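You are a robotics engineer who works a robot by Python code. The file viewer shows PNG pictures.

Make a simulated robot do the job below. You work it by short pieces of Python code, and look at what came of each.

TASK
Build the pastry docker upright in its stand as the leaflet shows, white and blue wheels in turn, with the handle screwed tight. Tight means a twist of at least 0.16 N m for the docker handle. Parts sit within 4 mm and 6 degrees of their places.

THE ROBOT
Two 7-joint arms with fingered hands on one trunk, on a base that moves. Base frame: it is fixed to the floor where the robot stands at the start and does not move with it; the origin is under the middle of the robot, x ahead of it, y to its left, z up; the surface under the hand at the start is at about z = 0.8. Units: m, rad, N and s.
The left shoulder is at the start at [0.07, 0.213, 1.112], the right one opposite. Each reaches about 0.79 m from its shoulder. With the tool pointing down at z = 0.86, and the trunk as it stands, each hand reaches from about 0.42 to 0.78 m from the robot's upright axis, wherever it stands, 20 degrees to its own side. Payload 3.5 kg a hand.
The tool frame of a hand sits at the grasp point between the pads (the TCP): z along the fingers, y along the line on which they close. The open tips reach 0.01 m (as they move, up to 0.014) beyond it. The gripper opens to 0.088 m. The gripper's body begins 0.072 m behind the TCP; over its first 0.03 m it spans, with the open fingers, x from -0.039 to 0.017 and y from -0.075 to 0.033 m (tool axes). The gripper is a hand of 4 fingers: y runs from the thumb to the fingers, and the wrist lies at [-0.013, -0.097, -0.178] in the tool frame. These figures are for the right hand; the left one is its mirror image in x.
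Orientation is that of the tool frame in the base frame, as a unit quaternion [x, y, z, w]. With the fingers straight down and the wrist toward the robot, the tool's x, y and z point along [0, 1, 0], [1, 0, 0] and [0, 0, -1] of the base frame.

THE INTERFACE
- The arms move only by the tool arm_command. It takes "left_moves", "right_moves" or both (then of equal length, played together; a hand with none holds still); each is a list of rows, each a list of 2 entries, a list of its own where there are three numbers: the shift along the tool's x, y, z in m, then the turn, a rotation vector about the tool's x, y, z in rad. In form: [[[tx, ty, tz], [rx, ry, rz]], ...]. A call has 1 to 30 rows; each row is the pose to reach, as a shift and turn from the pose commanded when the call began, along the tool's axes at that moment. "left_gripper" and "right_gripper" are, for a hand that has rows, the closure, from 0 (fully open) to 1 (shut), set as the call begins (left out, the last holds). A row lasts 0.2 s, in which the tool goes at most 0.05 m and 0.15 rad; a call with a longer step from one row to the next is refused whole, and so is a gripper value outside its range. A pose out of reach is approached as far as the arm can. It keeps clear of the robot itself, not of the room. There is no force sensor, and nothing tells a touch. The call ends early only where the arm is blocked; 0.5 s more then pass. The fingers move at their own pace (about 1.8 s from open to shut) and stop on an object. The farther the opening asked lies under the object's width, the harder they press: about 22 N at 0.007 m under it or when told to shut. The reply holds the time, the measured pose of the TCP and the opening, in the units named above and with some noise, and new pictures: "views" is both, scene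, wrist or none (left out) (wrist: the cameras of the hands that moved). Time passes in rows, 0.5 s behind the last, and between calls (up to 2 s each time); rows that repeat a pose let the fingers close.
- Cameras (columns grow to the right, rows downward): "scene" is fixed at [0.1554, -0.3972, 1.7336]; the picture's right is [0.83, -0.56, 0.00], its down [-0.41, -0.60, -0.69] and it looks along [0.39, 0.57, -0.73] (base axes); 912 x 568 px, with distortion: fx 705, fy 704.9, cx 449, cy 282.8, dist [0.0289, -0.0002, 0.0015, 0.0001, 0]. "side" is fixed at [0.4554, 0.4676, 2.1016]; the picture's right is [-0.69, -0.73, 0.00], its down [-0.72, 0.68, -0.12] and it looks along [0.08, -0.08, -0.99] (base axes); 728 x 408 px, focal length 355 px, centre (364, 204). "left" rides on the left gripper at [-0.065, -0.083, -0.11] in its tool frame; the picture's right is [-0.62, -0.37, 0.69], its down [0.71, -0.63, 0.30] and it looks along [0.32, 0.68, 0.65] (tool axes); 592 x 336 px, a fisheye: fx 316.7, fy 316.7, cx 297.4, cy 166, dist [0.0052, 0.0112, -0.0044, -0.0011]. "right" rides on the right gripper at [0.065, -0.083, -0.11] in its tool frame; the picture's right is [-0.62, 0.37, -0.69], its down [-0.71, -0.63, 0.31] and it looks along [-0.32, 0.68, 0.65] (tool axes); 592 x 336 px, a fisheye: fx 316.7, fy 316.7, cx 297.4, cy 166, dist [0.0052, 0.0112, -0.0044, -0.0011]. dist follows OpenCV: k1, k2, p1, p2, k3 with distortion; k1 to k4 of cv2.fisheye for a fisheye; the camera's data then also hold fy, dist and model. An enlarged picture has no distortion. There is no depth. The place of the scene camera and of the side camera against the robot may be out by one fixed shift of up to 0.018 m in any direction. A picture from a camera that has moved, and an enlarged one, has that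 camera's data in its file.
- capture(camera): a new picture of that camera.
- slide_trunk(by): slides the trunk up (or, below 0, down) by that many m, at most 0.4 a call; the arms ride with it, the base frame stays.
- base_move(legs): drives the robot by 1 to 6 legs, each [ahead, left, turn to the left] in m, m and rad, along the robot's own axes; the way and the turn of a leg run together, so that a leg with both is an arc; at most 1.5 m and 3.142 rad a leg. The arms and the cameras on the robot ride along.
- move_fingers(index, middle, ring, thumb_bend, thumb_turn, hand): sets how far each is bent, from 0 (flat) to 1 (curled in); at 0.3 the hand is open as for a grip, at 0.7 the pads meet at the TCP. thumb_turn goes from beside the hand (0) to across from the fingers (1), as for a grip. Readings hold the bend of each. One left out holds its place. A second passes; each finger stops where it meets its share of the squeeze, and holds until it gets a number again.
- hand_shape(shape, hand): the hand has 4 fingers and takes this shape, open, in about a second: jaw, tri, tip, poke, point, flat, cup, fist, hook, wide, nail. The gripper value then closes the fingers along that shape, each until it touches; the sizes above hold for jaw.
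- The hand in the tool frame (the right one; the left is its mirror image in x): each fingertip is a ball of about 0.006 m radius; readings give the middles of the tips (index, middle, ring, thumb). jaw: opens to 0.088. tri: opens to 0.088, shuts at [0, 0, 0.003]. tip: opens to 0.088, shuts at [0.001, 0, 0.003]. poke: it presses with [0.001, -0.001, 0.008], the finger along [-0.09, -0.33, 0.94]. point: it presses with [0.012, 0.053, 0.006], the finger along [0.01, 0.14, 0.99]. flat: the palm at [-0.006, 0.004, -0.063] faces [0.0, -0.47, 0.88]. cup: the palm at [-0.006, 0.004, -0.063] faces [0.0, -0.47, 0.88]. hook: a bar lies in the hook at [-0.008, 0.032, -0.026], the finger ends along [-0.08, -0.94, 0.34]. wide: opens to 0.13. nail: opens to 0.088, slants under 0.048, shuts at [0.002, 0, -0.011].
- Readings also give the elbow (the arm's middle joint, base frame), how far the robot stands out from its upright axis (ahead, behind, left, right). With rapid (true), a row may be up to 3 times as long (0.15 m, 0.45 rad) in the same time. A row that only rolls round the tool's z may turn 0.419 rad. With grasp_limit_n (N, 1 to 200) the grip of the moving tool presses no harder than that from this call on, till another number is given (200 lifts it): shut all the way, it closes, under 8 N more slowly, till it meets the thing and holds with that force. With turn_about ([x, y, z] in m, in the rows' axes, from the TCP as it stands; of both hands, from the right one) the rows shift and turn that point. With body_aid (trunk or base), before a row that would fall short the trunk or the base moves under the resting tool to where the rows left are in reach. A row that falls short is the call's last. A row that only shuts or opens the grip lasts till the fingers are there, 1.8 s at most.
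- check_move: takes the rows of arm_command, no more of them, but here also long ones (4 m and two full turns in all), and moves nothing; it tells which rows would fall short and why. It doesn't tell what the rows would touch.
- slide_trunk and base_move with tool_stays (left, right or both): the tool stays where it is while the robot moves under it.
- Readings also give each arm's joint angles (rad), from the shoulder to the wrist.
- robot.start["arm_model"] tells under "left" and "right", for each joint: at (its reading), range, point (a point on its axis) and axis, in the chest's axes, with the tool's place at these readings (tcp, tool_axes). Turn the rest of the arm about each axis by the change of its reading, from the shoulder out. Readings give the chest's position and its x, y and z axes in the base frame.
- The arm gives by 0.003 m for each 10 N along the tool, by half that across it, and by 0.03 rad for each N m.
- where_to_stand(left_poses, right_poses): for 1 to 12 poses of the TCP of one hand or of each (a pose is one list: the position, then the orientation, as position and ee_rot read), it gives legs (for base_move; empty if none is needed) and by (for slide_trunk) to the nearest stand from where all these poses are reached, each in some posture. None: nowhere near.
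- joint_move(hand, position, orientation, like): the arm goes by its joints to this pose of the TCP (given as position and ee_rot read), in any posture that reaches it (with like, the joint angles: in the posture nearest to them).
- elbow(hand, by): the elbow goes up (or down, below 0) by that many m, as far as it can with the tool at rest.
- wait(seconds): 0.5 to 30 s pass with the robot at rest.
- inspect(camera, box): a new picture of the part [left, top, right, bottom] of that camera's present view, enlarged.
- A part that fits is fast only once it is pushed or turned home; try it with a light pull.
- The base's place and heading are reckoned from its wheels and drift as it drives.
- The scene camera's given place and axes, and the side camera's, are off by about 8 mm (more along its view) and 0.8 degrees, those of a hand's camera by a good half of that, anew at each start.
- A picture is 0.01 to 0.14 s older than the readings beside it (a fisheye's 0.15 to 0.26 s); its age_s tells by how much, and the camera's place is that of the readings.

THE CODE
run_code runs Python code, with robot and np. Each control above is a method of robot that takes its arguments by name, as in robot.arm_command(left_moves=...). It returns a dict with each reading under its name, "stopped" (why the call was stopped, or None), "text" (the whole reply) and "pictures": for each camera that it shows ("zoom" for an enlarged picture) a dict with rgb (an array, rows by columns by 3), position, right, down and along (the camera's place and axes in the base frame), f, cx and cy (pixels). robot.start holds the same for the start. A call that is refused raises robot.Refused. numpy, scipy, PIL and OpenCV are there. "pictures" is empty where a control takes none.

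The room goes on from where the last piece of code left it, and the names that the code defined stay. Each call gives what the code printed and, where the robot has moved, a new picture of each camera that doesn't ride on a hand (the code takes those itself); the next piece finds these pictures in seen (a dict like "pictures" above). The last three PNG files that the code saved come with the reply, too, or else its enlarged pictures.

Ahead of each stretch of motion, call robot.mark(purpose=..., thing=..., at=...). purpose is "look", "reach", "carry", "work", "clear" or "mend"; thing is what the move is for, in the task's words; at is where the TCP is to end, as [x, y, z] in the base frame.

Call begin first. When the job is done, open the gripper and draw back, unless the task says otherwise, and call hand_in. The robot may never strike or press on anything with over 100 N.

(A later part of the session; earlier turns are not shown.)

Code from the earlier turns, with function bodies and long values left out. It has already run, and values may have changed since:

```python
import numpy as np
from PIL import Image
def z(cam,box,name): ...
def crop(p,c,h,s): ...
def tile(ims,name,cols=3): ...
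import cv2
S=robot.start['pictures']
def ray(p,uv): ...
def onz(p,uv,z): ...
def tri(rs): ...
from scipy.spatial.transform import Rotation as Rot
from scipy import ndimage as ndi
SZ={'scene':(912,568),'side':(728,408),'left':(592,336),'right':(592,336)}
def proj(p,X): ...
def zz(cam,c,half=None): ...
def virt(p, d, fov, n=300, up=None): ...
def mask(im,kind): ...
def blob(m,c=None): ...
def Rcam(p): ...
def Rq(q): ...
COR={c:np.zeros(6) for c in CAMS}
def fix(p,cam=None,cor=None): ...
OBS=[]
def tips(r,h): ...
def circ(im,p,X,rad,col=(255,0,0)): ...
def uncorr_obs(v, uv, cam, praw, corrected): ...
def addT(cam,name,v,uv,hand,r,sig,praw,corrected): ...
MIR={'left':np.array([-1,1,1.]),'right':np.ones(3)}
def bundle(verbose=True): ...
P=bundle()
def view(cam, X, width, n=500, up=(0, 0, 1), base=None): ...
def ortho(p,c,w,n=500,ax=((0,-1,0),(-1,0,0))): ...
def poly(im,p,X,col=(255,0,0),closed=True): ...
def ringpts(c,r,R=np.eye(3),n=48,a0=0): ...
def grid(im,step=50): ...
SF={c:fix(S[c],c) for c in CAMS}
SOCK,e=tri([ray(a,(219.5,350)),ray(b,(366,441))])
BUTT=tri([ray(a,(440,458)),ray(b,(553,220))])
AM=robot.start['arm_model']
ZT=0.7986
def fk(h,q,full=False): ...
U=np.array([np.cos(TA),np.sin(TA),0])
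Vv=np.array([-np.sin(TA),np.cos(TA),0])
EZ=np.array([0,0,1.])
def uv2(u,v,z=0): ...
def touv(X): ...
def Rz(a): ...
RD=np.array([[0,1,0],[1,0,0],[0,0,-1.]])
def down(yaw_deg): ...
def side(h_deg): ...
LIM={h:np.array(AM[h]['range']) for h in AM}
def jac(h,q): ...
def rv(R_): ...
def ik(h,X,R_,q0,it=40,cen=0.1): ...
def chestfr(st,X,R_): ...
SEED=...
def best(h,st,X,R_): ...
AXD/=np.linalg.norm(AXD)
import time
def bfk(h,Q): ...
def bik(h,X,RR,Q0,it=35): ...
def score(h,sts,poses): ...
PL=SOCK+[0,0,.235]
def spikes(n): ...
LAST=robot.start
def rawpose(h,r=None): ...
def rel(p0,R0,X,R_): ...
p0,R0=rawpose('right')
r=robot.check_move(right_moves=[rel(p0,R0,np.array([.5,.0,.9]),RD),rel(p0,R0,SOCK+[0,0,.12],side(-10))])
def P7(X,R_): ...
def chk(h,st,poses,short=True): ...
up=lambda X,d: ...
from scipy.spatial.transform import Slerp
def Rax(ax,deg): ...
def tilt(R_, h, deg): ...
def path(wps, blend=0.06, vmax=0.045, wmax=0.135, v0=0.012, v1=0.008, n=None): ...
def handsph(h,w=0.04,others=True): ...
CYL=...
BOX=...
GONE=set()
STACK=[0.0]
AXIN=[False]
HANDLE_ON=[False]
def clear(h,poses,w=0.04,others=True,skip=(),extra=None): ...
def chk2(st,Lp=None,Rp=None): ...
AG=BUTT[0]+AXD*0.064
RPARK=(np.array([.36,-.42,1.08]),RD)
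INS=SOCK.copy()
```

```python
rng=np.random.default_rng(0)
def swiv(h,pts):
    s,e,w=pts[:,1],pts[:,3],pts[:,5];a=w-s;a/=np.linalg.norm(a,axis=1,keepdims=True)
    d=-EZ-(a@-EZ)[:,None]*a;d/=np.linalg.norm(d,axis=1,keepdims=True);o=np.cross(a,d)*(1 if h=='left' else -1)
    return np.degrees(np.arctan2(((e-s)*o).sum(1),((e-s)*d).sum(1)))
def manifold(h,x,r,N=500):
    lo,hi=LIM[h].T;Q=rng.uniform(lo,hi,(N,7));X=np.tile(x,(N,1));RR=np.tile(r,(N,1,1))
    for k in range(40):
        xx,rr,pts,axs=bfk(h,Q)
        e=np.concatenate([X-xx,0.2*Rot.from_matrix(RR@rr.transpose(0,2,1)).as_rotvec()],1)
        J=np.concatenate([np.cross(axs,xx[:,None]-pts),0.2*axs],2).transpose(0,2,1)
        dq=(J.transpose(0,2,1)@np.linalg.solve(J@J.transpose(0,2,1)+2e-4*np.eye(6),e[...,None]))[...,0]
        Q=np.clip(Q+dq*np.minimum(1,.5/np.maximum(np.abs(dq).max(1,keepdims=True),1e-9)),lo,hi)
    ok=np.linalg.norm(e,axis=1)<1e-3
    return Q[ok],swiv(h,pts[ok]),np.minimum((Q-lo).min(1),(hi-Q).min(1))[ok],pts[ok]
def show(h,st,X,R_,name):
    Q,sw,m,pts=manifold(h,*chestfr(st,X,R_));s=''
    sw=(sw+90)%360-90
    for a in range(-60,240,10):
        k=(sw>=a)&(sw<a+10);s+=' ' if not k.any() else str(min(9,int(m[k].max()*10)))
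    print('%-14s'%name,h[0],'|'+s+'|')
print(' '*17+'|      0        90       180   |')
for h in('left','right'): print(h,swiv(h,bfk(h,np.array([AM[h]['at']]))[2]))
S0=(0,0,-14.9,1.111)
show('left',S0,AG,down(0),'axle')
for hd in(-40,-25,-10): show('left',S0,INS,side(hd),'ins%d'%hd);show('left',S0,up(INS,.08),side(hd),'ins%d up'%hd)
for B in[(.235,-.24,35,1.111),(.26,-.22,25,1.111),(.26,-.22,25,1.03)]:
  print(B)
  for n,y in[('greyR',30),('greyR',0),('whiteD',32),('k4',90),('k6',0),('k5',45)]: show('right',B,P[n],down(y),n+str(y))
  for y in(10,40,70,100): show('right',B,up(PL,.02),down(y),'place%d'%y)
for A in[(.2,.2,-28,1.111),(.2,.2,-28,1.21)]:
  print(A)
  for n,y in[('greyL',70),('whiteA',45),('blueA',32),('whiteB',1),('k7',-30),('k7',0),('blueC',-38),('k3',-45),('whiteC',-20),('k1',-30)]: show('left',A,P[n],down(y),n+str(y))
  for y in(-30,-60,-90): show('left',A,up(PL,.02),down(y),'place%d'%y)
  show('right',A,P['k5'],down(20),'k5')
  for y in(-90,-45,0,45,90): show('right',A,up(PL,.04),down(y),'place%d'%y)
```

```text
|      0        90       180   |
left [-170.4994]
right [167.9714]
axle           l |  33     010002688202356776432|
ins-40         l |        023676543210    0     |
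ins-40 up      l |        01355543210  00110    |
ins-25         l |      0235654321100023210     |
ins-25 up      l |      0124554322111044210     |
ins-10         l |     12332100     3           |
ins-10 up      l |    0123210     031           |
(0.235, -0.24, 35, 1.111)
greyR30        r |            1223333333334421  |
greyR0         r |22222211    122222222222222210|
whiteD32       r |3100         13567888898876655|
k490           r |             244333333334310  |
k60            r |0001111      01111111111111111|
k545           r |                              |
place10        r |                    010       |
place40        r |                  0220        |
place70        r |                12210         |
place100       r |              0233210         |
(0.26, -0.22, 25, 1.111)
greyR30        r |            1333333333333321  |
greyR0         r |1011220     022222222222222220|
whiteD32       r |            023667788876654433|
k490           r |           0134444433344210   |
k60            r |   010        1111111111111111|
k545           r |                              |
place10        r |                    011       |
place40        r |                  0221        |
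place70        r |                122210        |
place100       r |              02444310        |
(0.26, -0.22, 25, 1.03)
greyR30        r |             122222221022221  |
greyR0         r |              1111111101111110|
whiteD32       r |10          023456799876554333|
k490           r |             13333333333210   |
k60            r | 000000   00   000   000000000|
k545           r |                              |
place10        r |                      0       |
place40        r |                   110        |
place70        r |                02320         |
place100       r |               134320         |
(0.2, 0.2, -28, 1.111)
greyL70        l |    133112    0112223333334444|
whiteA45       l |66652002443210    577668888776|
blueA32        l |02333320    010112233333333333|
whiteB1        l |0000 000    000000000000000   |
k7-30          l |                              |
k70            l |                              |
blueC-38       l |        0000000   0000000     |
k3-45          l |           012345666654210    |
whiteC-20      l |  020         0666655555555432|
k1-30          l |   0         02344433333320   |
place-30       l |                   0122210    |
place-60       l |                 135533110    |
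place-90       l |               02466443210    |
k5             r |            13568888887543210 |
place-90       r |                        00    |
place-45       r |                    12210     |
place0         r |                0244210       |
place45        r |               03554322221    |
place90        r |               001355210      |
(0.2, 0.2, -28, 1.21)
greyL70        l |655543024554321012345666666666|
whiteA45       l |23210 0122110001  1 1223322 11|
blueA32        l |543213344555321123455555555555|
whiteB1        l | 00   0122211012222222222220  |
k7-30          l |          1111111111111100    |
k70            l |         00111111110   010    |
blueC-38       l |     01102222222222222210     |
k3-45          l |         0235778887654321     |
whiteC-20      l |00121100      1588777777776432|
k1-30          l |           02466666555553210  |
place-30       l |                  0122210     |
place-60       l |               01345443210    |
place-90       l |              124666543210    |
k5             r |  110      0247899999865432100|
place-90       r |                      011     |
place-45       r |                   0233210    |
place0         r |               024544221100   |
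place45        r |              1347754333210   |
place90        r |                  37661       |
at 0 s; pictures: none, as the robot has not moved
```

```python
for h in('left','right'):
    Q,sw,m,pts=manifold(h,np.array([.48,.15 if h=='left' else -.15,-.12]),RD);k=np.argmin(np.abs(sw-130));print(h,Q[k],sw[k]);SEED[h]=[Q[k]]
def score2(h,sts,poses):
    X=[];RR=[]
    for st in sts:
        for x,r in poses:
            a,b=chestfr(st,x,r);X.append(a);RR.append(b)
    X=np.array(X);RR=np.array(RR)
    Q,sc=bik(h,X,RR,np.tile(SEED[h][0],(len(X),1)),30)
    sw=(swiv(h,bfk(h,Q)[2])+90)%360-90
    sc=np.where((sw<70)&(sc>0),0,sc)
    return sc.reshape(len(sts),len(poses)).max(1)
def front(st):
    u0,v0,th,z=st;c,s=np.cos(np.radians(th)),np.sin(np.radians(th))
    return u0+max(.165*c+.13*abs(s),.27 if False else 0)
t=time.time()
sts=[(u,v,th,z) for u in(.2,.23,.26,.29) for v in(-.35,-.3,-.25,-.2) for th in(15,25,35,45,55) for z in(1.111,1.18)]
sts=[s for s in sts if front(s)<.475]
T={'gR':score2('right',sts,[(P['greyR'],down(a)) for a in(30,)]),'wD':score2('right',sts,[(P['whiteD'],down(a)) for a in(32,)]),'k4':score2('right',sts,[(P['k4'],tilt(down(90),'right',25))]),
'k6':score2('right',sts,[(P['k6'],down(a)) for a in(0,30)]),'pl':score2('right',sts,[(up(PL,.03),down(a)) for a in(50,80)])}
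M=np.array(list(T.values()));o=np.argsort(-M.min(0));print(list(T))
for i in o[:10]: print(sts[i],M[:,i].round(2))
sts=[(u,v,th,z) for u in(.14,.18,.22,.26) for v in(.1,.15,.2,.25,.3) for th in(-40,-30,-20) for z in(1.111,1.17,1.23)]
sts=[s for s in sts if front(s)<.475]
T={}
for n,ys in[('greyL',(70,)),('whiteA',(15,45)),('blueA',(2,32)),('whiteB',(1,-29)),('k7',(-60,-20)),('blueC',(-38,-68)),('k3',(-45,))]: T[n]=score2('left',sts,[(P[n],down(a)) for a in ys])
T['Lpl']=score2('left',sts,[(up(PL,.03),down(a)) for a in(-50,-70)]);T['Rpl']=score2('right',sts,[(up(PL,.03),down(a)) for a in(0,30)]);T['k5']=score2('right',sts,[(P['k5'],down(a)) for a in(20,)])
M=np.array(list(T.values()));o=np.argsort(-M.min(0));print(list(T))
for i in o[:12]: print(sts[i],M[:,i].round(2))
print(time.time()-t)
```

```text
left [-0.7544  2.5359 -2.1245  2.1336  1.1072  0.1124 -0.1087] 129.97091413607035
right [ 2.3808  0.5951  1.0282  2.1296  1.1166  0.1117 -0.101 ] 129.88799091200218
['gR', 'wD', 'k4', 'k6', 'pl']
(0.23, -0.25, 25, 1.111) [0.41 0.3  0.34 0.32 0.5 ]
(0.2, -0.35, 55, 1.18) [0.38 0.55 0.4  0.34 0.3 ]
(0.23, -0.3, 35, 1.18) [0.41 0.3  0.46 0.35 0.37]
(0.2, -0.3, 45, 1.18) [0.43 0.3  0.41 0.4  0.29]
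(0.26, -0.25, 25, 1.18) [0.44 0.49 0.4  0.35 0.29]
(0.2, -0.25, 35, 1.111) [0.46 0.38 0.29 0.37 0.41]
(0.26, -0.2, 15, 1.111) [0.47 0.41 0.28 0.35 0.43]
(0.23, -0.35, 45, 1.18) [0.32 0.59 0.46 0.27 0.39]
(0.2, -0.3, 45, 1.111) [0.29 0.64 0.26 0.27 0.35]
(0.26, -0.3, 35, 1.18) [0.32 0.75 0.4  0.26 0.31]
['greyL', 'whiteA', 'blueA', 'whiteB', 'k7', 'blueC', 'k3', 'Lpl', 'Rpl', 'k5']
(0.18, 0.15, -40, 1.111) [ 0.   -0.04  0.    0.12 -0.03 -0.04 -0.01  0.02  0.6   0.71]
(0.14, 0.2, -40, 1.111) [-0.   -0.02  0.    0.15  0.03  0.01 -0.03 -0.05  0.5   0.61]
(0.18, 0.2, -40, 1.111) [ 0.01  0.37  0.    0.13 -0.05 -0.02 -0.03 -0.05  0.65  0.74]
(0.14, 0.15, -40, 1.111) [ 0.   -0.06  0.    0.14  0.06  0.04 -0.02  0.04  0.46  0.59]
(0.18, 0.15, -30, 1.111) [ 0.   -0.03  0.    0.16 -0.01 -0.01 -0.04 -0.07  0.61  0.83]
(0.22, 0.15, -30, 1.111) [ 0.    0.    0.    0.13 -0.06 -0.07 -0.05 -0.08  0.56  0.67]
(0.22, 0.1, -30, 1.111) [ 0.   -0.06  0.    0.12 -0.04 -0.08 -0.02 -0.02  0.57  0.58]
(0.14, 0.15, -30, 1.111) [ 0.   -0.08  0.    0.19  0.1  -0.   -0.05 -0.07  0.64  0.85]
(0.18, 0.1, -40, 1.111) [ 0.   -0.09  0.    0.09  0.01 -0.05 -0.    0.17  0.53  0.66]
(0.18, 0.1, -30, 1.111) [ 0.   -0.09  0.    0.14  0.03 -0.02 -0.02 -0.01  0.61  0.74]
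(0.14, 0.1, -40, 1.111) [ 0.   -0.09  0.    0.13  0.14  0.02 -0.    0.2   0.4   0.55]
(0.22, 0.2, -40, 1.111) [ 0.02  0.08  0.    0.12 -0.1  -0.08 -0.03 -0.06  0.64  0.87]
0.9956979751586914
at 0 s; pictures: none, as the robot has not moved
```

```python
SEED['left']=[SEED['right'][0]*np.array([1,1,-1,1,-1,1,-1])]
sts=[(u,v,th,z) for u in(.14,.17,.2,.23,.26) for v in(.1,.15,.2,.25,.3) for th in(-45,-37,-30,-20) for z in(1.111,1.17,1.23)]
sts=[s for s in sts if front(s)<.475]
T={}
for n,ys in[('greyL',(70,)),('whiteA',(15,45)),('blueA',(2,32)),('whiteB',(1,-29)),('k7',(-60,-20)),('blueC',(-38,-68)),('k3',(-45,))]: T[n]=score2('left',sts,[(P[n],down(a)) for a in ys])
T['Lpl']=score2('left',sts,[(up(PL,.03),down(a)) for a in(-50,-70)]);T['Rpl']=score2('right',sts,[(up(PL,.03),down(a)) for a in(0,30)]);T['k5']=score2('right',sts,[(P['k5'],down(a)) for a in(20,)])
M=np.array(list(T.values()));o=np.argsort(-M.min(0));print(list(T))
for i in o[:14]: print(sts[i],M[:,i].round(2))
for rp in[(np.array([.45,-.35,1.08]),down(-15)),(np.array([.45,-.42,1.08]),down(-20)),(np.array([.5,-.35,1.1]),down(-15))]:
    print(chk2(None,None,[rp]))
B=(.25,-.24,25,1.15)
print(chestfr(B,up(P['greyR'],.12),down(30)))
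```

```text
['greyL', 'whiteA', 'blueA', 'whiteB', 'k7', 'blueC', 'k3', 'Lpl', 'Rpl', 'k5']
(0.17, 0.25, -30, 1.23) [0.6  0.4  0.58 0.44 0.36 0.51 0.49 0.41 0.78 0.87]
(0.17, 0.3, -37, 1.23) [0.49 0.83 0.5  0.36 0.34 0.55 0.48 0.38 0.82 0.47]
(0.17, 0.25, -37, 1.23) [0.63 0.39 0.55 0.44 0.3  0.43 0.56 0.52 0.8  0.66]
(0.2, 0.25, -30, 1.23) [0.54 0.74 0.5  0.37 0.29 0.46 0.5  0.41 0.73 0.96]
(0.2, 0.3, -37, 1.23) [0.44 1.02 0.4  0.29 0.28 0.49 0.49 0.39 0.83 0.74]
(0.14, 0.25, -30, 1.17) [0.52 0.4  0.52 0.36 0.26 0.43 0.49 0.35 0.74 0.85]
(0.23, 0.2, -20, 1.23) [0.61 0.54 0.56 0.41 0.26 0.39 0.48 0.37 0.36 0.84]
(0.2, 0.3, -30, 1.23) [0.42 1.01 0.48 0.31 0.33 0.56 0.4  0.26 0.75 0.95]
(0.17, 0.3, -30, 1.23) [0.48 0.81 0.54 0.38 0.41 0.62 0.38 0.25 0.8  0.8 ]
(0.14, 0.3, -37, 1.17) [0.4  0.83 0.46 0.27 0.24 0.45 0.49 0.32 0.67 0.48]
(0.23, 0.3, -30, 1.23) [0.37 1.17 0.43 0.24 0.29 0.51 0.41 0.25 0.69 1.04]
(0.2, 0.25, -37, 1.23) [0.57 0.74 0.5  0.38 0.24 0.37 0.56 0.53 0.81 0.77]
(0.14, 0.3, -30, 1.23) [0.55 0.5  0.61 0.47 0.48 0.61 0.35 0.23 0.85 0.51]
(0.23, 0.3, -37, 1.23) [0.4  1.17 0.33 0.23 0.23 0.43 0.49 0.38 0.79 0.85]
OK
OK
OK
(array([ 0.3317, -0.4397, -0.2274]), array([[-0.0872,  0.9962,  0.    ],
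       [ 0.9962,  0.0872,  0.    ],
       [ 0.    ,  0.    , -1.    ]]))
at 0 s; pictures: scene, side
```

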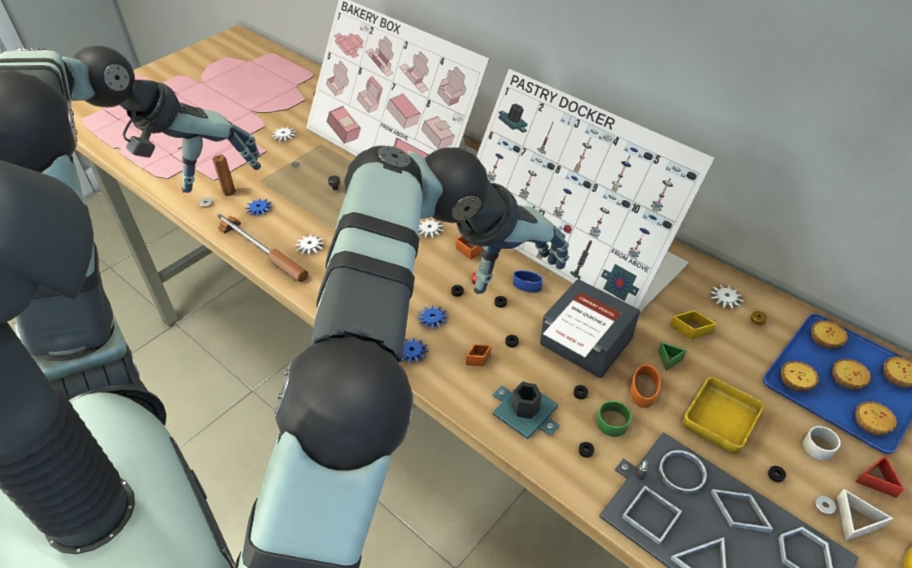

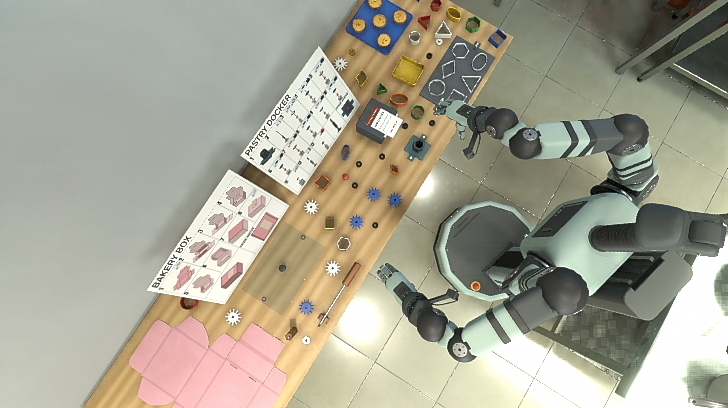

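```python
RPARK=(np.array([.45,-.42,1.08]),down(-20))
pre=[(up(AG,.1),down(-.6)),(AG,down(-.6)),(up(AG,.1),down(-.6))]
def sidet(hd,b): return side(hd)@Rax((0,1,0),-b)   # fingers pointing b degrees down
print(sidet(0,15)[:,2])
for hd in(-45,-35,-30,-25):
  for nm,via in[('direct',[]),('via',[(uv2(.6,.3,1.0),Slerp([0,1],Rot.from_matrix([down(-.6),side(hd)]))(.3).as_matrix())]),('early',[(uv2(.6,.4,1.0),side(0))])]:
    print(hd,nm,chk2(None,pre+via+[(up(INS,.08),side(hd)),(INS,side(hd))],[RPARK]))
print(onz(SF['side'],(617,72),0),onz(SF['side'],(638,80),0))
v=view('side',np.array(S['right']['position']),.14,600);v2=view('scene',np.array(S['left']['position']),.14,600)
for vv,h in((v,'right'),(v2,'left')):
    p0,R0=rawpose(h)
    for s in handsph(h,.088)[-4:]: circ(vv['rgb'],vv,p0+R0@s[:3],s[3])
tile([Image.fromarray(grid(v['rgb'])),Image.fromarray(grid(v2['rgb']))],'a.png',2)
```

```text
[ 0.5934  0.7622 -0.2588]
-45 direct left hand would fall short: row 5 (row 5: joint 5, 7 at its end (1 is at the shoulder); short by 0.031 m and 0.0 rad; another posture of the arm reaches the last pose)
-45 via left hand would fall short: row 6 (row 6: joint 5, 7 at its end (1 is at the shoulder); short by 0.03 m and 0.0 rad; another posture of the arm reaches the last pose)
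-45 early left hand would fall short: row 5, 6 (row 5: joint 5, 7 at its end (1 is at the shoulder); short by 0.477 m and 0.855 rad; another posture of the arm reaches the last pose)
-35 direct OK
-35 via OK
-35 early left hand would fall short: row 5, 6 (row 5: joint 5, 7 at its end (1 is at the shoulder); short by 0.479 m and 0.646 rad; another posture of the arm reaches the last pose)
-30 direct OK
-30 via OK
-30 early left hand would fall short: row 5, 6 (row 5: joint 5, 7 at its end (1 is at the shoulder); short by 0.479 m and 0.559 rad; another posture of the arm reaches the last pose)
-25 direct left hand would fall short: row 4, 5 (row 4: the arm would meet the robot's body; short by 0.117 m and 0.419 rad; another posture of the arm reaches the last pose)
-25 via OK
-25 early left hand would fall short: row 5, 6 (row 5: joint 5, 7 at its end (1 is at the shoulder); short by 0.48 m and 0.471 rad; another posture of the arm reaches the last pose)
[ 0.176  -1.4277  0.    ] [ 0.0515 -1.4834  0.    ]
at 0 s; pictures: scene, side, a.png
```

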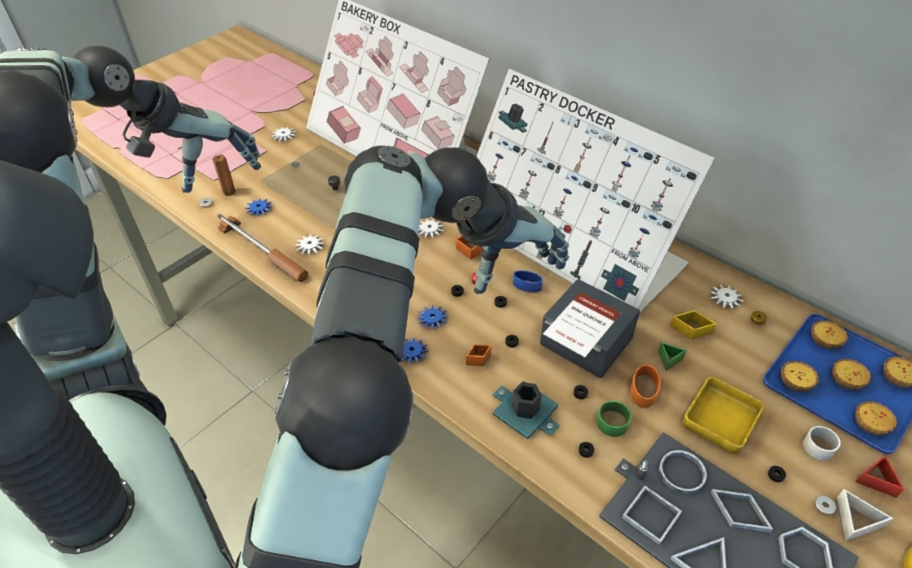

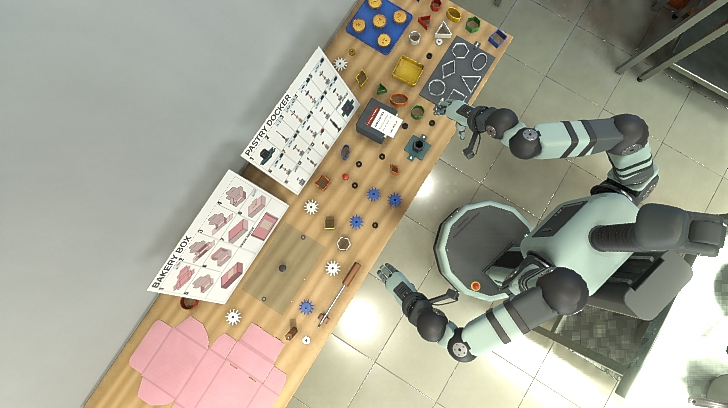

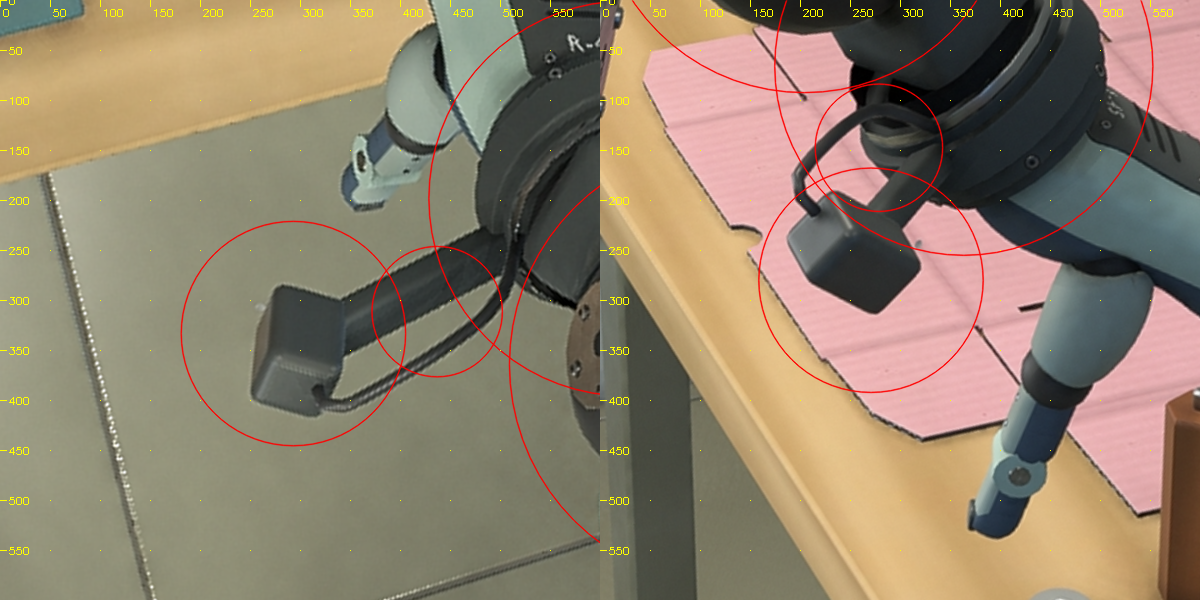

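```python
_hs=handsph
def handsph(h,w=0.04,others=True):
    o=_hs(h,w,others);o[-2]=[.069*MIR[h][0],-.092,-.119,.019];o[-1]=[.04*MIR[h][0],-.088,-.128,.013];o[-4,3]=.042;return o
BOX['table'][0][0]=.507
DR=[np.eye(3),np.zeros(3)]
def pose(h,r=None):
    p,R_=rawpose(h,r);return DR[0]@p+DR[1],DR[0]@R_
def toraw(X,R_): return DR[0].T@(X-DR[1]),DR[0].T@R_
_fix=fix
def fix(p,cam=None,cor=None):
    q=_fix(p,cam,cor)
    if q['cam'] in('left','right'):
        for k in('right','down','along'): q[k]=DR[0]@q[k]
        q['position']=DR[0]@q['position']+DR[1]
    return q
def mark(purpose,thing,X): robot.mark(purpose=purpose,thing=thing,at=[round(float(a),4) for a in toraw(np.array(X),np.eye(3))[0]])
def rows(h,ps):
    p0,R0=rawpose(h);return [rel(p0,R0,*toraw(X,R_)) for X,R_ in ps]
def status(h):
    p,R_=pose(h);q=np.array(LAST[h+'_joint angles']);lo,hi=LIM[h].T
    print(h,'uvz',touv(p),'w',LAST[h+'_gripper_width'],'swiv %.0f'%swiv(h,bfk(h,q[None])[2])[0],'q',q.round(2),'margin %.2f'%min((q-lo).min(),(hi-q).min()))
def check(L=None,R=None):
    kw={}
    if L: kw['left_moves']=rows('left',L)
    if R: kw['right_moves']=rows('right',R)
    if L and R:
        n=max(len(L),len(R))
        for k in kw: kw[k]+=[kw[k][-1]]*(n-len(kw[k]))
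    t=robot.check_move(**kw)['text']
    return 'OK' if t.startswith('every row') else '\n'.join(l for l in t.split('\n') if 'fingertips at' not in l)
def go(L=None,R=None,lg=None,rg=None,force=False,quiet=False,**kw):
    global LAST
    if not force:
        c=check(L,R)
        if c!='OK': raise RuntimeError(c)
    n=max(len(L or []),len(R or []))
    for h,ps,g in(('left',L,lg),('right',R,rg)):
        if ps:
            rr=rows(h,ps);kw[h+'_moves']=rr+[rr[-1]]*(n-len(rr))
            if g is not None: kw[h+'_gripper']=float(g)
    LAST=robot.arm_command(**kw)
    if LAST['stopped']: print('STOPPED',LAST['stopped'])
    for h,ps in(('left',L),('right',R)):
        if ps and not quiet:
            p,R_=pose(h);print('t',LAST['time_s'],'n',n,'err mm',((p-ps[-1][0])*1e3).round(1),'deg',np.degrees(rv(R_@ps[-1][1].T)).round(2));status(h)
    return LAST
RAX=down(-.6)@Rax((1,0,0),-18)
AXC=BUTT[0]+AXD*0.064;AXC[2]=ZT+.012
AG=AXC+EZ*.0025-RAX[:,2]*.005
Lp=path([pose('left'),(AG-RAX[:,2]*.13,RAX),(AG-RAX[:,2]*.04,RAX)])
Rp=path([pose('right'),RPARK]);n=max(len(Lp),len(Rp));print(len(Lp),len(Rp))
Lp=path([pose('left'),(AG-RAX[:,2]*.13,RAX),(AG-RAX[:,2]*.04,RAX)],n=n);Rp=path([pose('right'),RPARK],n=n)
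print(clear('left',Lp,.06),clear('right',Rp,.088),clear('left',[(AG,RAX)],.038))
via=(uv2(.6,.28,1.0),Slerp([0,1],Rot.from_matrix([RAX,side(-25.2)]))(.35).as_matrix())
c=chk2(None,[(AG-RAX[:,2]*.13,RAX),(AG,RAX),(up(AG,.1),RAX),via,(up(INS,.08),side(-25.2)),(INS,side(-25.2))],[RPARK]);print(c)
if c=='OK':
    mark('reach','axle',Lp[-1][0]);go(Lp,Rp,lg=.56);print(LAST['text'])
```

```text
11 15
[(35.7, 'table', 14, 10), (50.7, 'whiteB', 14, 0), (86.6, 'whex', 14, 0), (110.0, 'pane', 14, 0)] [(277.0, 'card', 0, 0), (284.4, 'board', 9, 0), (285.5, 'sock', 1, 0), (285.8, 'post', 5, 0)] [(0.8, 'table', 0, 10), (14.6, 'whiteB', 0, 0), (76.3, 'whex', 0, 3), (93.0, 'pane', 0, 0)]
OK
t 4.0 n 15 err mm [-0.3  0.5  0.5] deg [ 0.08  0.39 -0.05]
left uvz [0.535  0.4585 0.8564] w 0.0379 swiv -177 q [ 2.41  0.81 -0.98  1.76 -0.96  0.33 -0.81] margin 0.51
t 4.0 n 15 err mm [-1.4 -0.8  0.1] deg [-0.15  0.17  0.16]
right uvz [ 0.3253 -0.522   1.0801] w 0.0875 swiv 98 q [ 2.98  1.23  0.66  1.82  1.37 -0.14 -1.  ] margin -0.02
time_s: 4.0
left_position: [0.3991, 0.5806, 0.8564]
left_ee_rot: [0.607, 0.78, 0.122, 0.093]
left_gripper_width: 0.0379
left_shape: jaw
left_bend: [0.53, 0.52, 0.52, 0.53, 1.0]
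left_fingertips: [[-0.0045, 0.0252, 0.003], [0.0097, 0.0255, 0.0033], [0.0226, 0.0262, -0.0002], [0.0003, -0.0256, 0.0023]]
left_joint angles: [2.414, 0.808, -0.981, 1.765, -0.955, 0.328, -0.81]
left_elbow: [0.2111, 0.4441, 1.2382]
right_position: [0.4486, -0.4208, 1.0801]
right_ee_rot: [0.737, 0.676, -0.002, 0.0]
right_gripper_width: 0.0875
right_shape: jaw
right_bend: [0.3, 0.3, 0.3, 0.3, 0.97]
right_fingertips: [[0.0049, 0.0491, 0.0015], [-0.0101, 0.0504, 0.003], [-0.0229, 0.0499, 0.0], [0.0004, -0.0494, 0.0011]]
right_joint angles: [2.985, 1.225, 0.658, 1.822, 1.368, -0.143, -1.002]
right_elbow: [0.1137, -0.4854, 1.225]
left joints allow a turn about the tool's z of: [2.793, -4.538]
right joints allow a turn about the tool's z of: [2.793, -3.84]
trunk travel left (down, up): [-0.675, 0.165]
robot x, y, heading: [-0.0008, 0.001, 0.001]
stands out: [0.513, 0.265, 0.621, 0.556]
chest position: [0.0028, -0.0, 1.1111]
chest axes: [[1.0, 0.0, -0.002], [0.0, 1.0, -0.0002], [0.002, 0.0002, 1.0]]
at 4 s; pictures: scene, side
```

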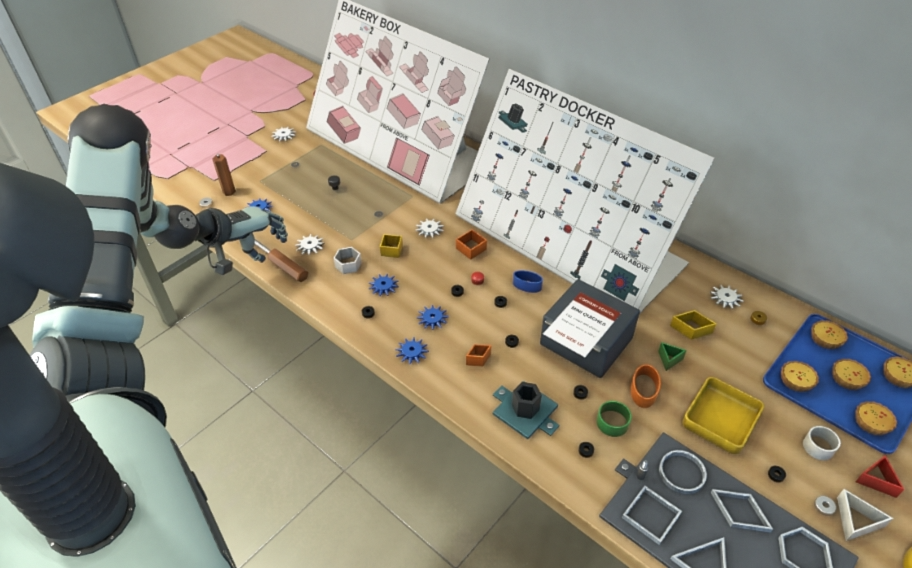

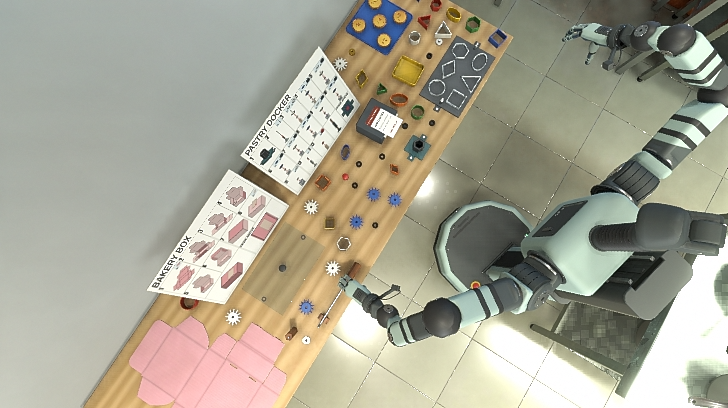

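```python
def cap(cam):
    p=robot.capture(camera=cam)['pictures'][cam];p['cam']=cam;return p
def inview(p,X,m=12):
    W,H=SZ[p['cam']];uv=proj(p,X)[0];return (X-p['position'])@p['along']>0 and m<uv[0]<W-m and m<uv[1]<H-m
def zoomat(cam,p0,X,width):
    X=np.array(X,float);pf=fix(p0,cam);dist=np.linalg.norm(X-pf['position']);W,H=SZ[cam]
    half=max(0.75*width/dist*pf['f']*W/H*(1.15 if cam in('scene','side') else 1.0),16)
    return zz(cam,proj(pf,X)[0],min(half,W/2))
def observe(cam,names,p0=None):
    p0=p0 or (cap(cam) if cam in('left','right') else dict(S[cam],cam=cam));out=[];ims=[]
    for n in names:
        if not inview(fix(p0),P[n]): continue
        w=0.085 if n[0] in 'bw' else 0.05
        z_=zoomat(cam,p0,P[n],w);pf=fix(z_);d=P[n]-pf['position'];v=virt(pf,d,w/np.linalg.norm(d),300)
        try: c,m=blob(mask(v['rgb'],n[0]))
        except Exception: continue
        im=v['rgb'].copy();im[m^ndi.binary_erosion(m)]=[255,0,255];cv2.drawMarker(im,(150,150),(0,255,0),0,10);cv2.drawMarker(im,tuple(int(round(a)) for a in c),(255,0,0),0,10)
        cv2.putText(im,cam+' '+n,(3,20),0,.7,(255,255,255),2);ims.append(Image.fromarray(im).resize((200,200)))
        dc=Rcam(pf).T@ray(v,c)[1]
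        edge=m[0].any() or m[-1].any() or m[:,0].any() or m[:,-1].any()
        if not edge: out.append((cam,n,Rcam(z_),np.array(z_['position']),dc,0.0004))
    return out,ims
o1,i1=observe('scene',['blueC','blueD','k7','cap','whiteC'])
pl=cap('left')
o2,i2=observe('left',['whiteB','blueD','k7','blueB','blueC','k1','k2','k3','cap','whiteC'],pl)
tile(i1+i2,'a.png',7)
pf=fix(pl);v=view('left',AXC+[0,0,.015],.13,700,base=pl)
def hexprism(im,v,c0,c1,e1,r=.01386,col=(0,255,0)):
    a=(c1-c0)/np.linalg.norm(c1-c0);e1=e1-a*(e1@a);e1/=np.linalg.norm(e1);M=np.stack([e1,np.cross(a,e1),a],1)
    A,B_=ringpts(c0,r,M,6),ringpts(c1,r,M,6);poly(im,v,A,col);poly(im,v,B_,col)
    for i in range(6): poly(im,v,np.array([A[i],B_[i]]),col,False)
im=v['rgb'].copy();hexprism(im,v,AXC-AXD*.064,AXC+AXD*.026,U);circ(im,v,tips(LAST,'left'),.006)
tile([Image.fromarray(pl['rgb']).resize((1184,672)),Image.fromarray(im)],'b.png',2)
print([o[1] for o in o1+o2])
```

```text
['blueC', 'blueD', 'k7', 'cap', 'whiteC', 'whiteB', 'whiteC']
at 4 s; pictures: a.png
```

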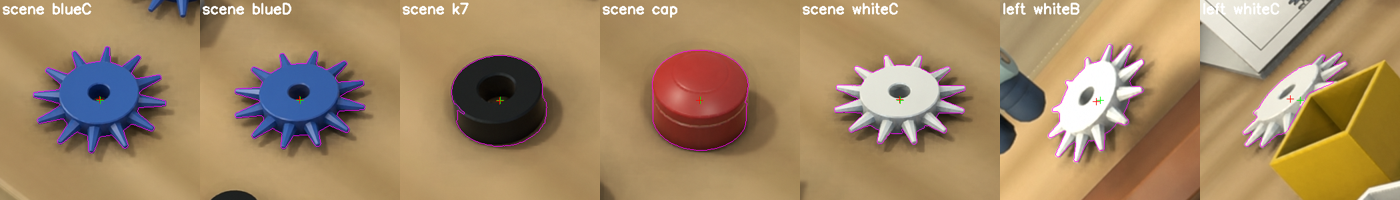

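```python
tile([Image.fromarray(pl['rgb']).resize((888,504)),Image.fromarray(im)],'b.png',2)
```

```text
at 4 s; pictures: b.png
```

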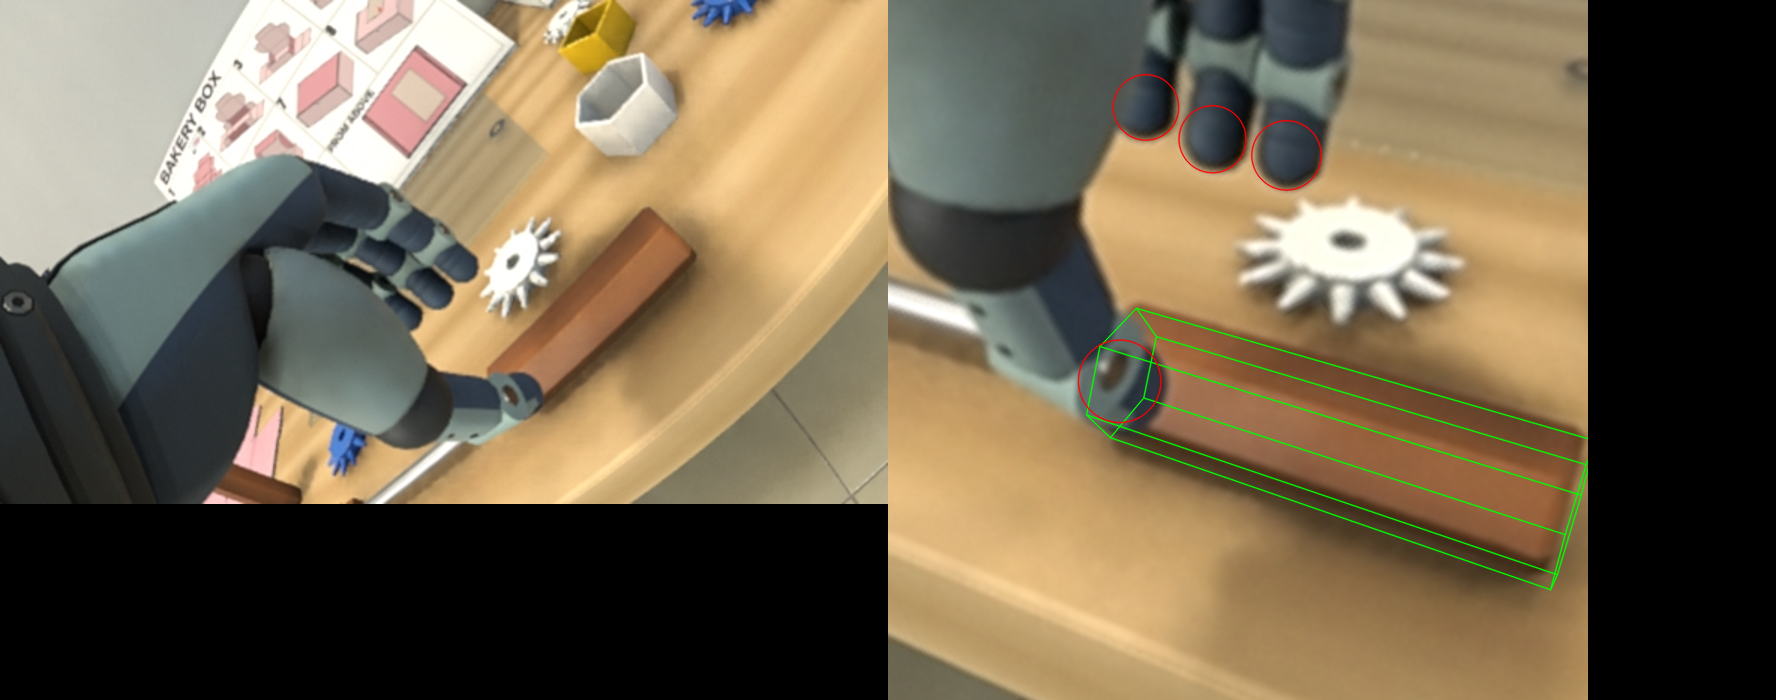

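```python
keep={k:P[k] for k in('handle','greyL','greyR')};Pold=dict(P)
OBS+=o1+[o for o in o2 if o[1]=='whiteB']
Pn=bundle(False)
dP=np.mean([Pn[k]-Pold[k] for k in Pn],0);print(dP,[ (k,((Pn[k]-Pold[k])*1e3).round(1)) for k in('whiteB','k4','whiteD','k6','whiteA')],COR)
P.update(Pn)
P['handle']=keep['handle']+Pn['blueA']-Pold['blueA'];P['greyL']=keep['greyL']+Pn['blueA']-Pold['blueA'];P['greyR']=keep['greyR']+Pn['k6']-Pold['k6']
SOCK=SOCK+Pn['k4']-Pold['k4'];ZT+=dP[2];AXC=AXC+Pn['whiteB']-Pold['whiteB'];BOX['table'][1][2]=ZT;print(ZT,SOCK)
SF={c:fix(S[c],c) for c in('scene','side')}
AG=AXC+EZ*.003-RAX[:,2]*.003
Lp=path([pose('left'),(AG,RAX)],v0=.012,v1=.004);print(len(Lp),clear('left',Lp,.038))
mark('reach','axle',AG);go(Lp)
v=view('left',AXC,.1,600);v2=view('scene',AXC,.1,600)
tile([Image.fromarray(v['rgb']),Image.fromarray(v2['rgb'])],'a.png',2)
```

```text
[-0.0006  0.001   0.0007] [('whiteB', array([-0.7,  0.9,  0.9])), ('k4', array([-0.4,  1. ,  0.5])), ('whiteD', array([-1.2,  1.4,  0.9])), ('k6', array([-0.5,  1.5,  0.5])), ('whiteA', array([-1. ,  1.5,  1. ]))] {'scene': array([ 0.0105, -0.0168,  0.0001, -0.0015, -0.0056, -0.0033]), 'side': array([ 0.0045, -0.0067, -0.0037,  0.0072, -0.0013, -0.0054]), 'left': array([-0.0023, -0.0138, -0.0005, -0.0031,  0.0029,  0.003 ]), 'right': array([-0.0059, -0.0009, -0.0015, -0.0002, -0.0068, -0.0019])}
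0.79932596502659 [0.5921 0.0665 0.8471]
4 [(-0.4, 'table', 3, 10), (13.4, 'whiteB', 3, 0), (77.0, 'whex', 3, 3), (92.8, 'pane', 3, 0)]
t 5.1 n 4 err mm [-0.7 -1.   1.1] deg [ 0.12 -0.36 -0.22]
left uvz [0.5468 0.458  0.8185] w 0.0382 swiv 180 q [ 2.3   0.91 -0.83  1.66 -0.91  0.36 -0.83] margin 0.56
at 5 s; pictures: scene, side, a.png
```

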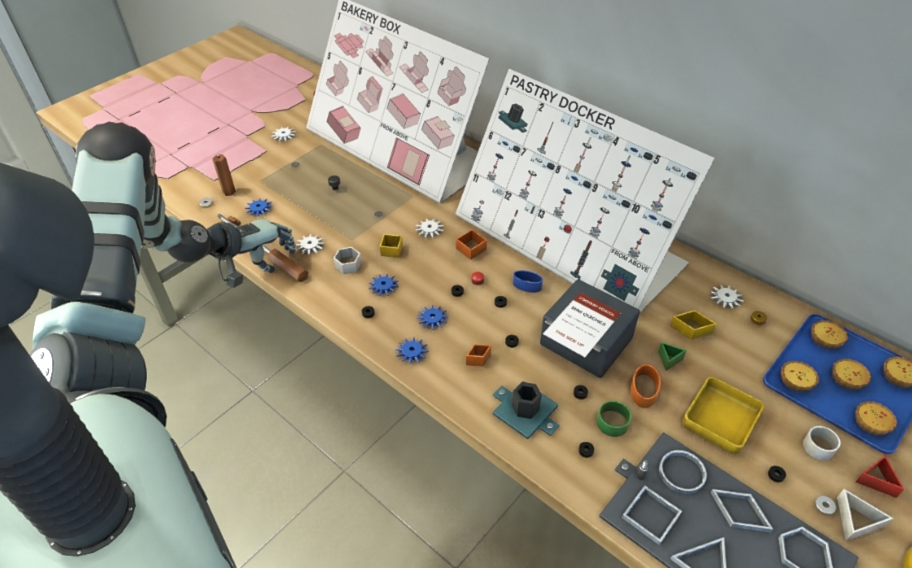

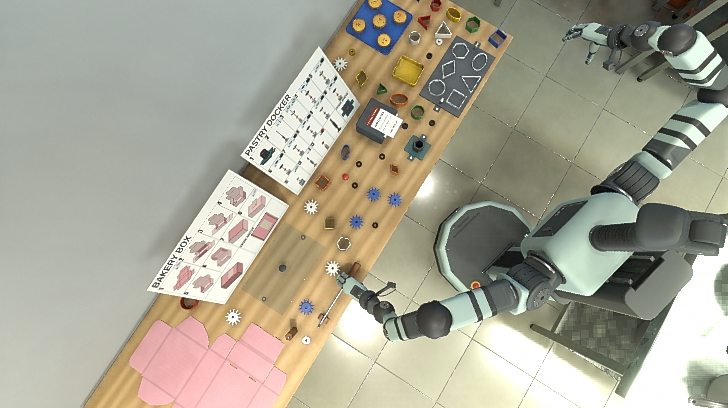

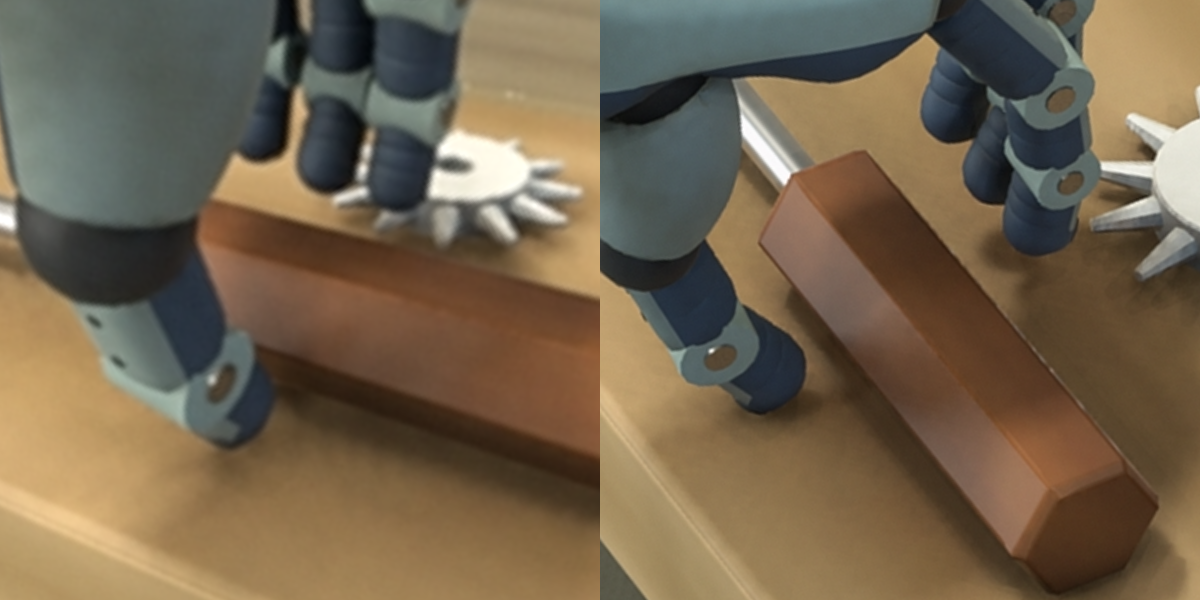

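```python
p,R_=pose('left');T_=AG.copy();T_[2]=p[2]-.0028
go([(T_,R_)])
go([pose('left')],lg=1.0);print(LAST['left_fingertips'],LAST['left_bend'])
v=view('left',AXC,.1,600);v2=view('scene',AXC,.1,600)
tile([Image.fromarray(v['rgb']),Image.fromarray(v2['rgb'])],'a.png',2)
```

```text
t 5.8 n 1 err mm [-0.3 -1.2  2.4] deg [-0.1   0.24 -0.1 ]
left uvz [0.5471 0.4577 0.8181] w 0.0388 swiv 180 q [ 2.29  0.91 -0.82  1.66 -0.9   0.35 -0.82] margin 0.57
t 7.1 n 1 err mm [ 2.1  1.  -2. ] deg [ 0.11 -0.23  0.01]
left uvz [0.5494 0.4581 0.8161] w 0.0213 swiv 179 q [ 2.29  0.92 -0.81  1.65 -0.9   0.36 -0.83] margin 0.57
[[-0.005, 0.0143, 0.0031], [0.0093, 0.0151, 0.0027], [0.0234, 0.0143, -0.0004], [0.0005, -0.0169, 0.0018]] [0.63, 0.63, 0.63, 0.59, 1.0]
at 7 s; pictures: scene, side, a.png
```

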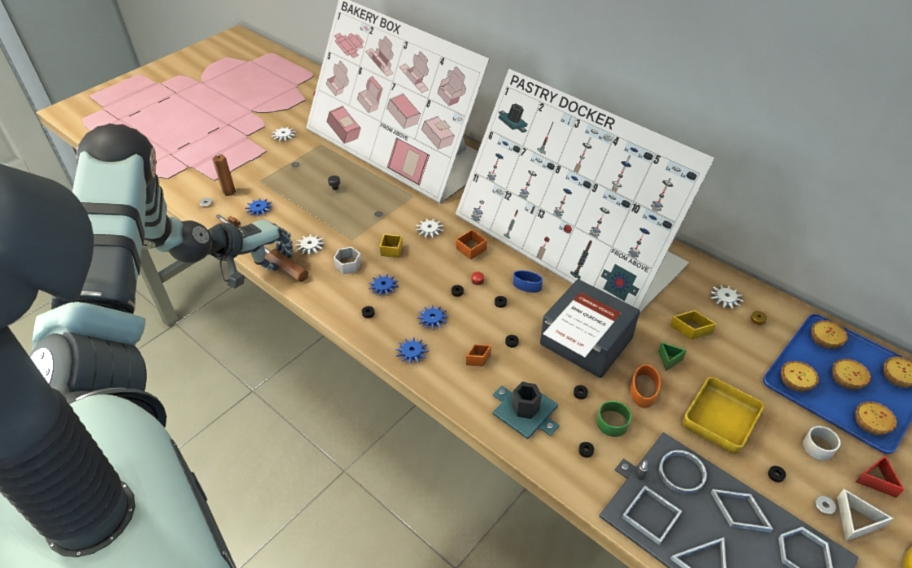

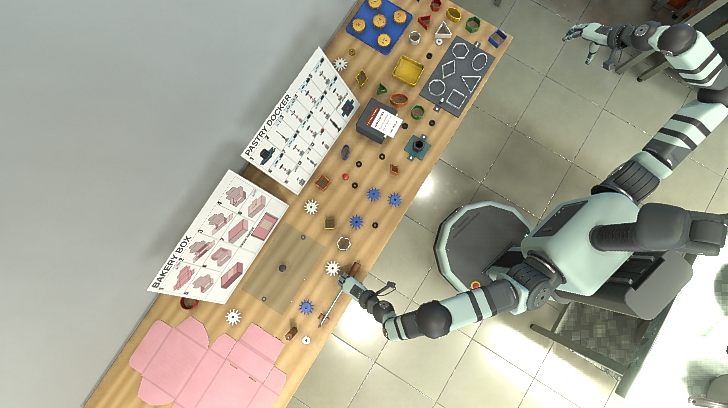

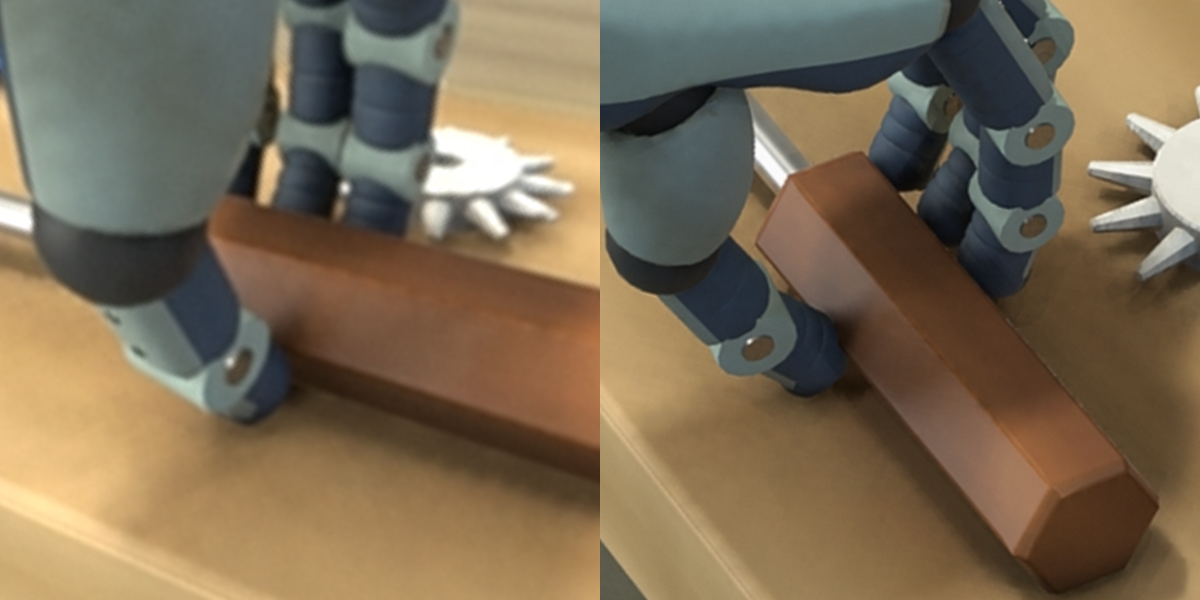

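```python
CMD={h:rawpose(h) for h in('left','right')};LOG=[]
def cmd(h): return DR[0]@CMD[h][0]+DR[1],DR[0]@CMD[h][1]
def rows(h,ps):
    p0,R0=CMD[h];return [rel(p0,R0,*toraw(X,R_)) for X,R_ in ps]
_go=go
def go(L=None,R=None,lg=None,rg=None,**kw):
    r=_go(L,R,lg,rg,**kw)
    for h,ps in(('left',L),('right',R)):
        if ps:
            CMD[h]=toraw(*ps[-1]) if not r['stopped'] else rawpose(h)
            LOG.append((h,CMD[h],rawpose(h),r['time_s']))
    return r
p,R_=cmd('left');GR0=(p,R_)
Lp=path([(p,R_),(up(p,.07),R_)],v0=.006,v1=.02)
mark('carry','axle',Lp[-1][0]);go(Lp);print(LAST['left_fingertips'])
c=AXC+EZ*.07+AXD*.065
V1=view('scene',c,.3,700);V2=view('side',c,.3,700);V3=view('left',AXC+EZ*.07,.12,700)
tile([Image.fromarray(grid(V1['rgb'])),Image.fromarray(grid(V2['rgb']))],'a.png',2);Image.fromarray(V3['rgb']).save('b.png')
```

```text
t 8.3 n 4 err mm [-1.4 -0.6 -1.7] deg [-0.01 -0.01  0.09]
left uvz [0.5479 0.4579 0.8844] w 0.017 swiv -176 q [ 2.46  0.75 -1.02  1.76 -0.94  0.29 -0.74] margin 0.50
[[-0.0035, 0.0155, 0.0037], [0.0083, 0.0136, 0.0032], [0.0237, 0.0131, 0.0002], [-0.0008, -0.0164, 0.0026]]
at 8 s; pictures: scene, side, a.png, b.png
```

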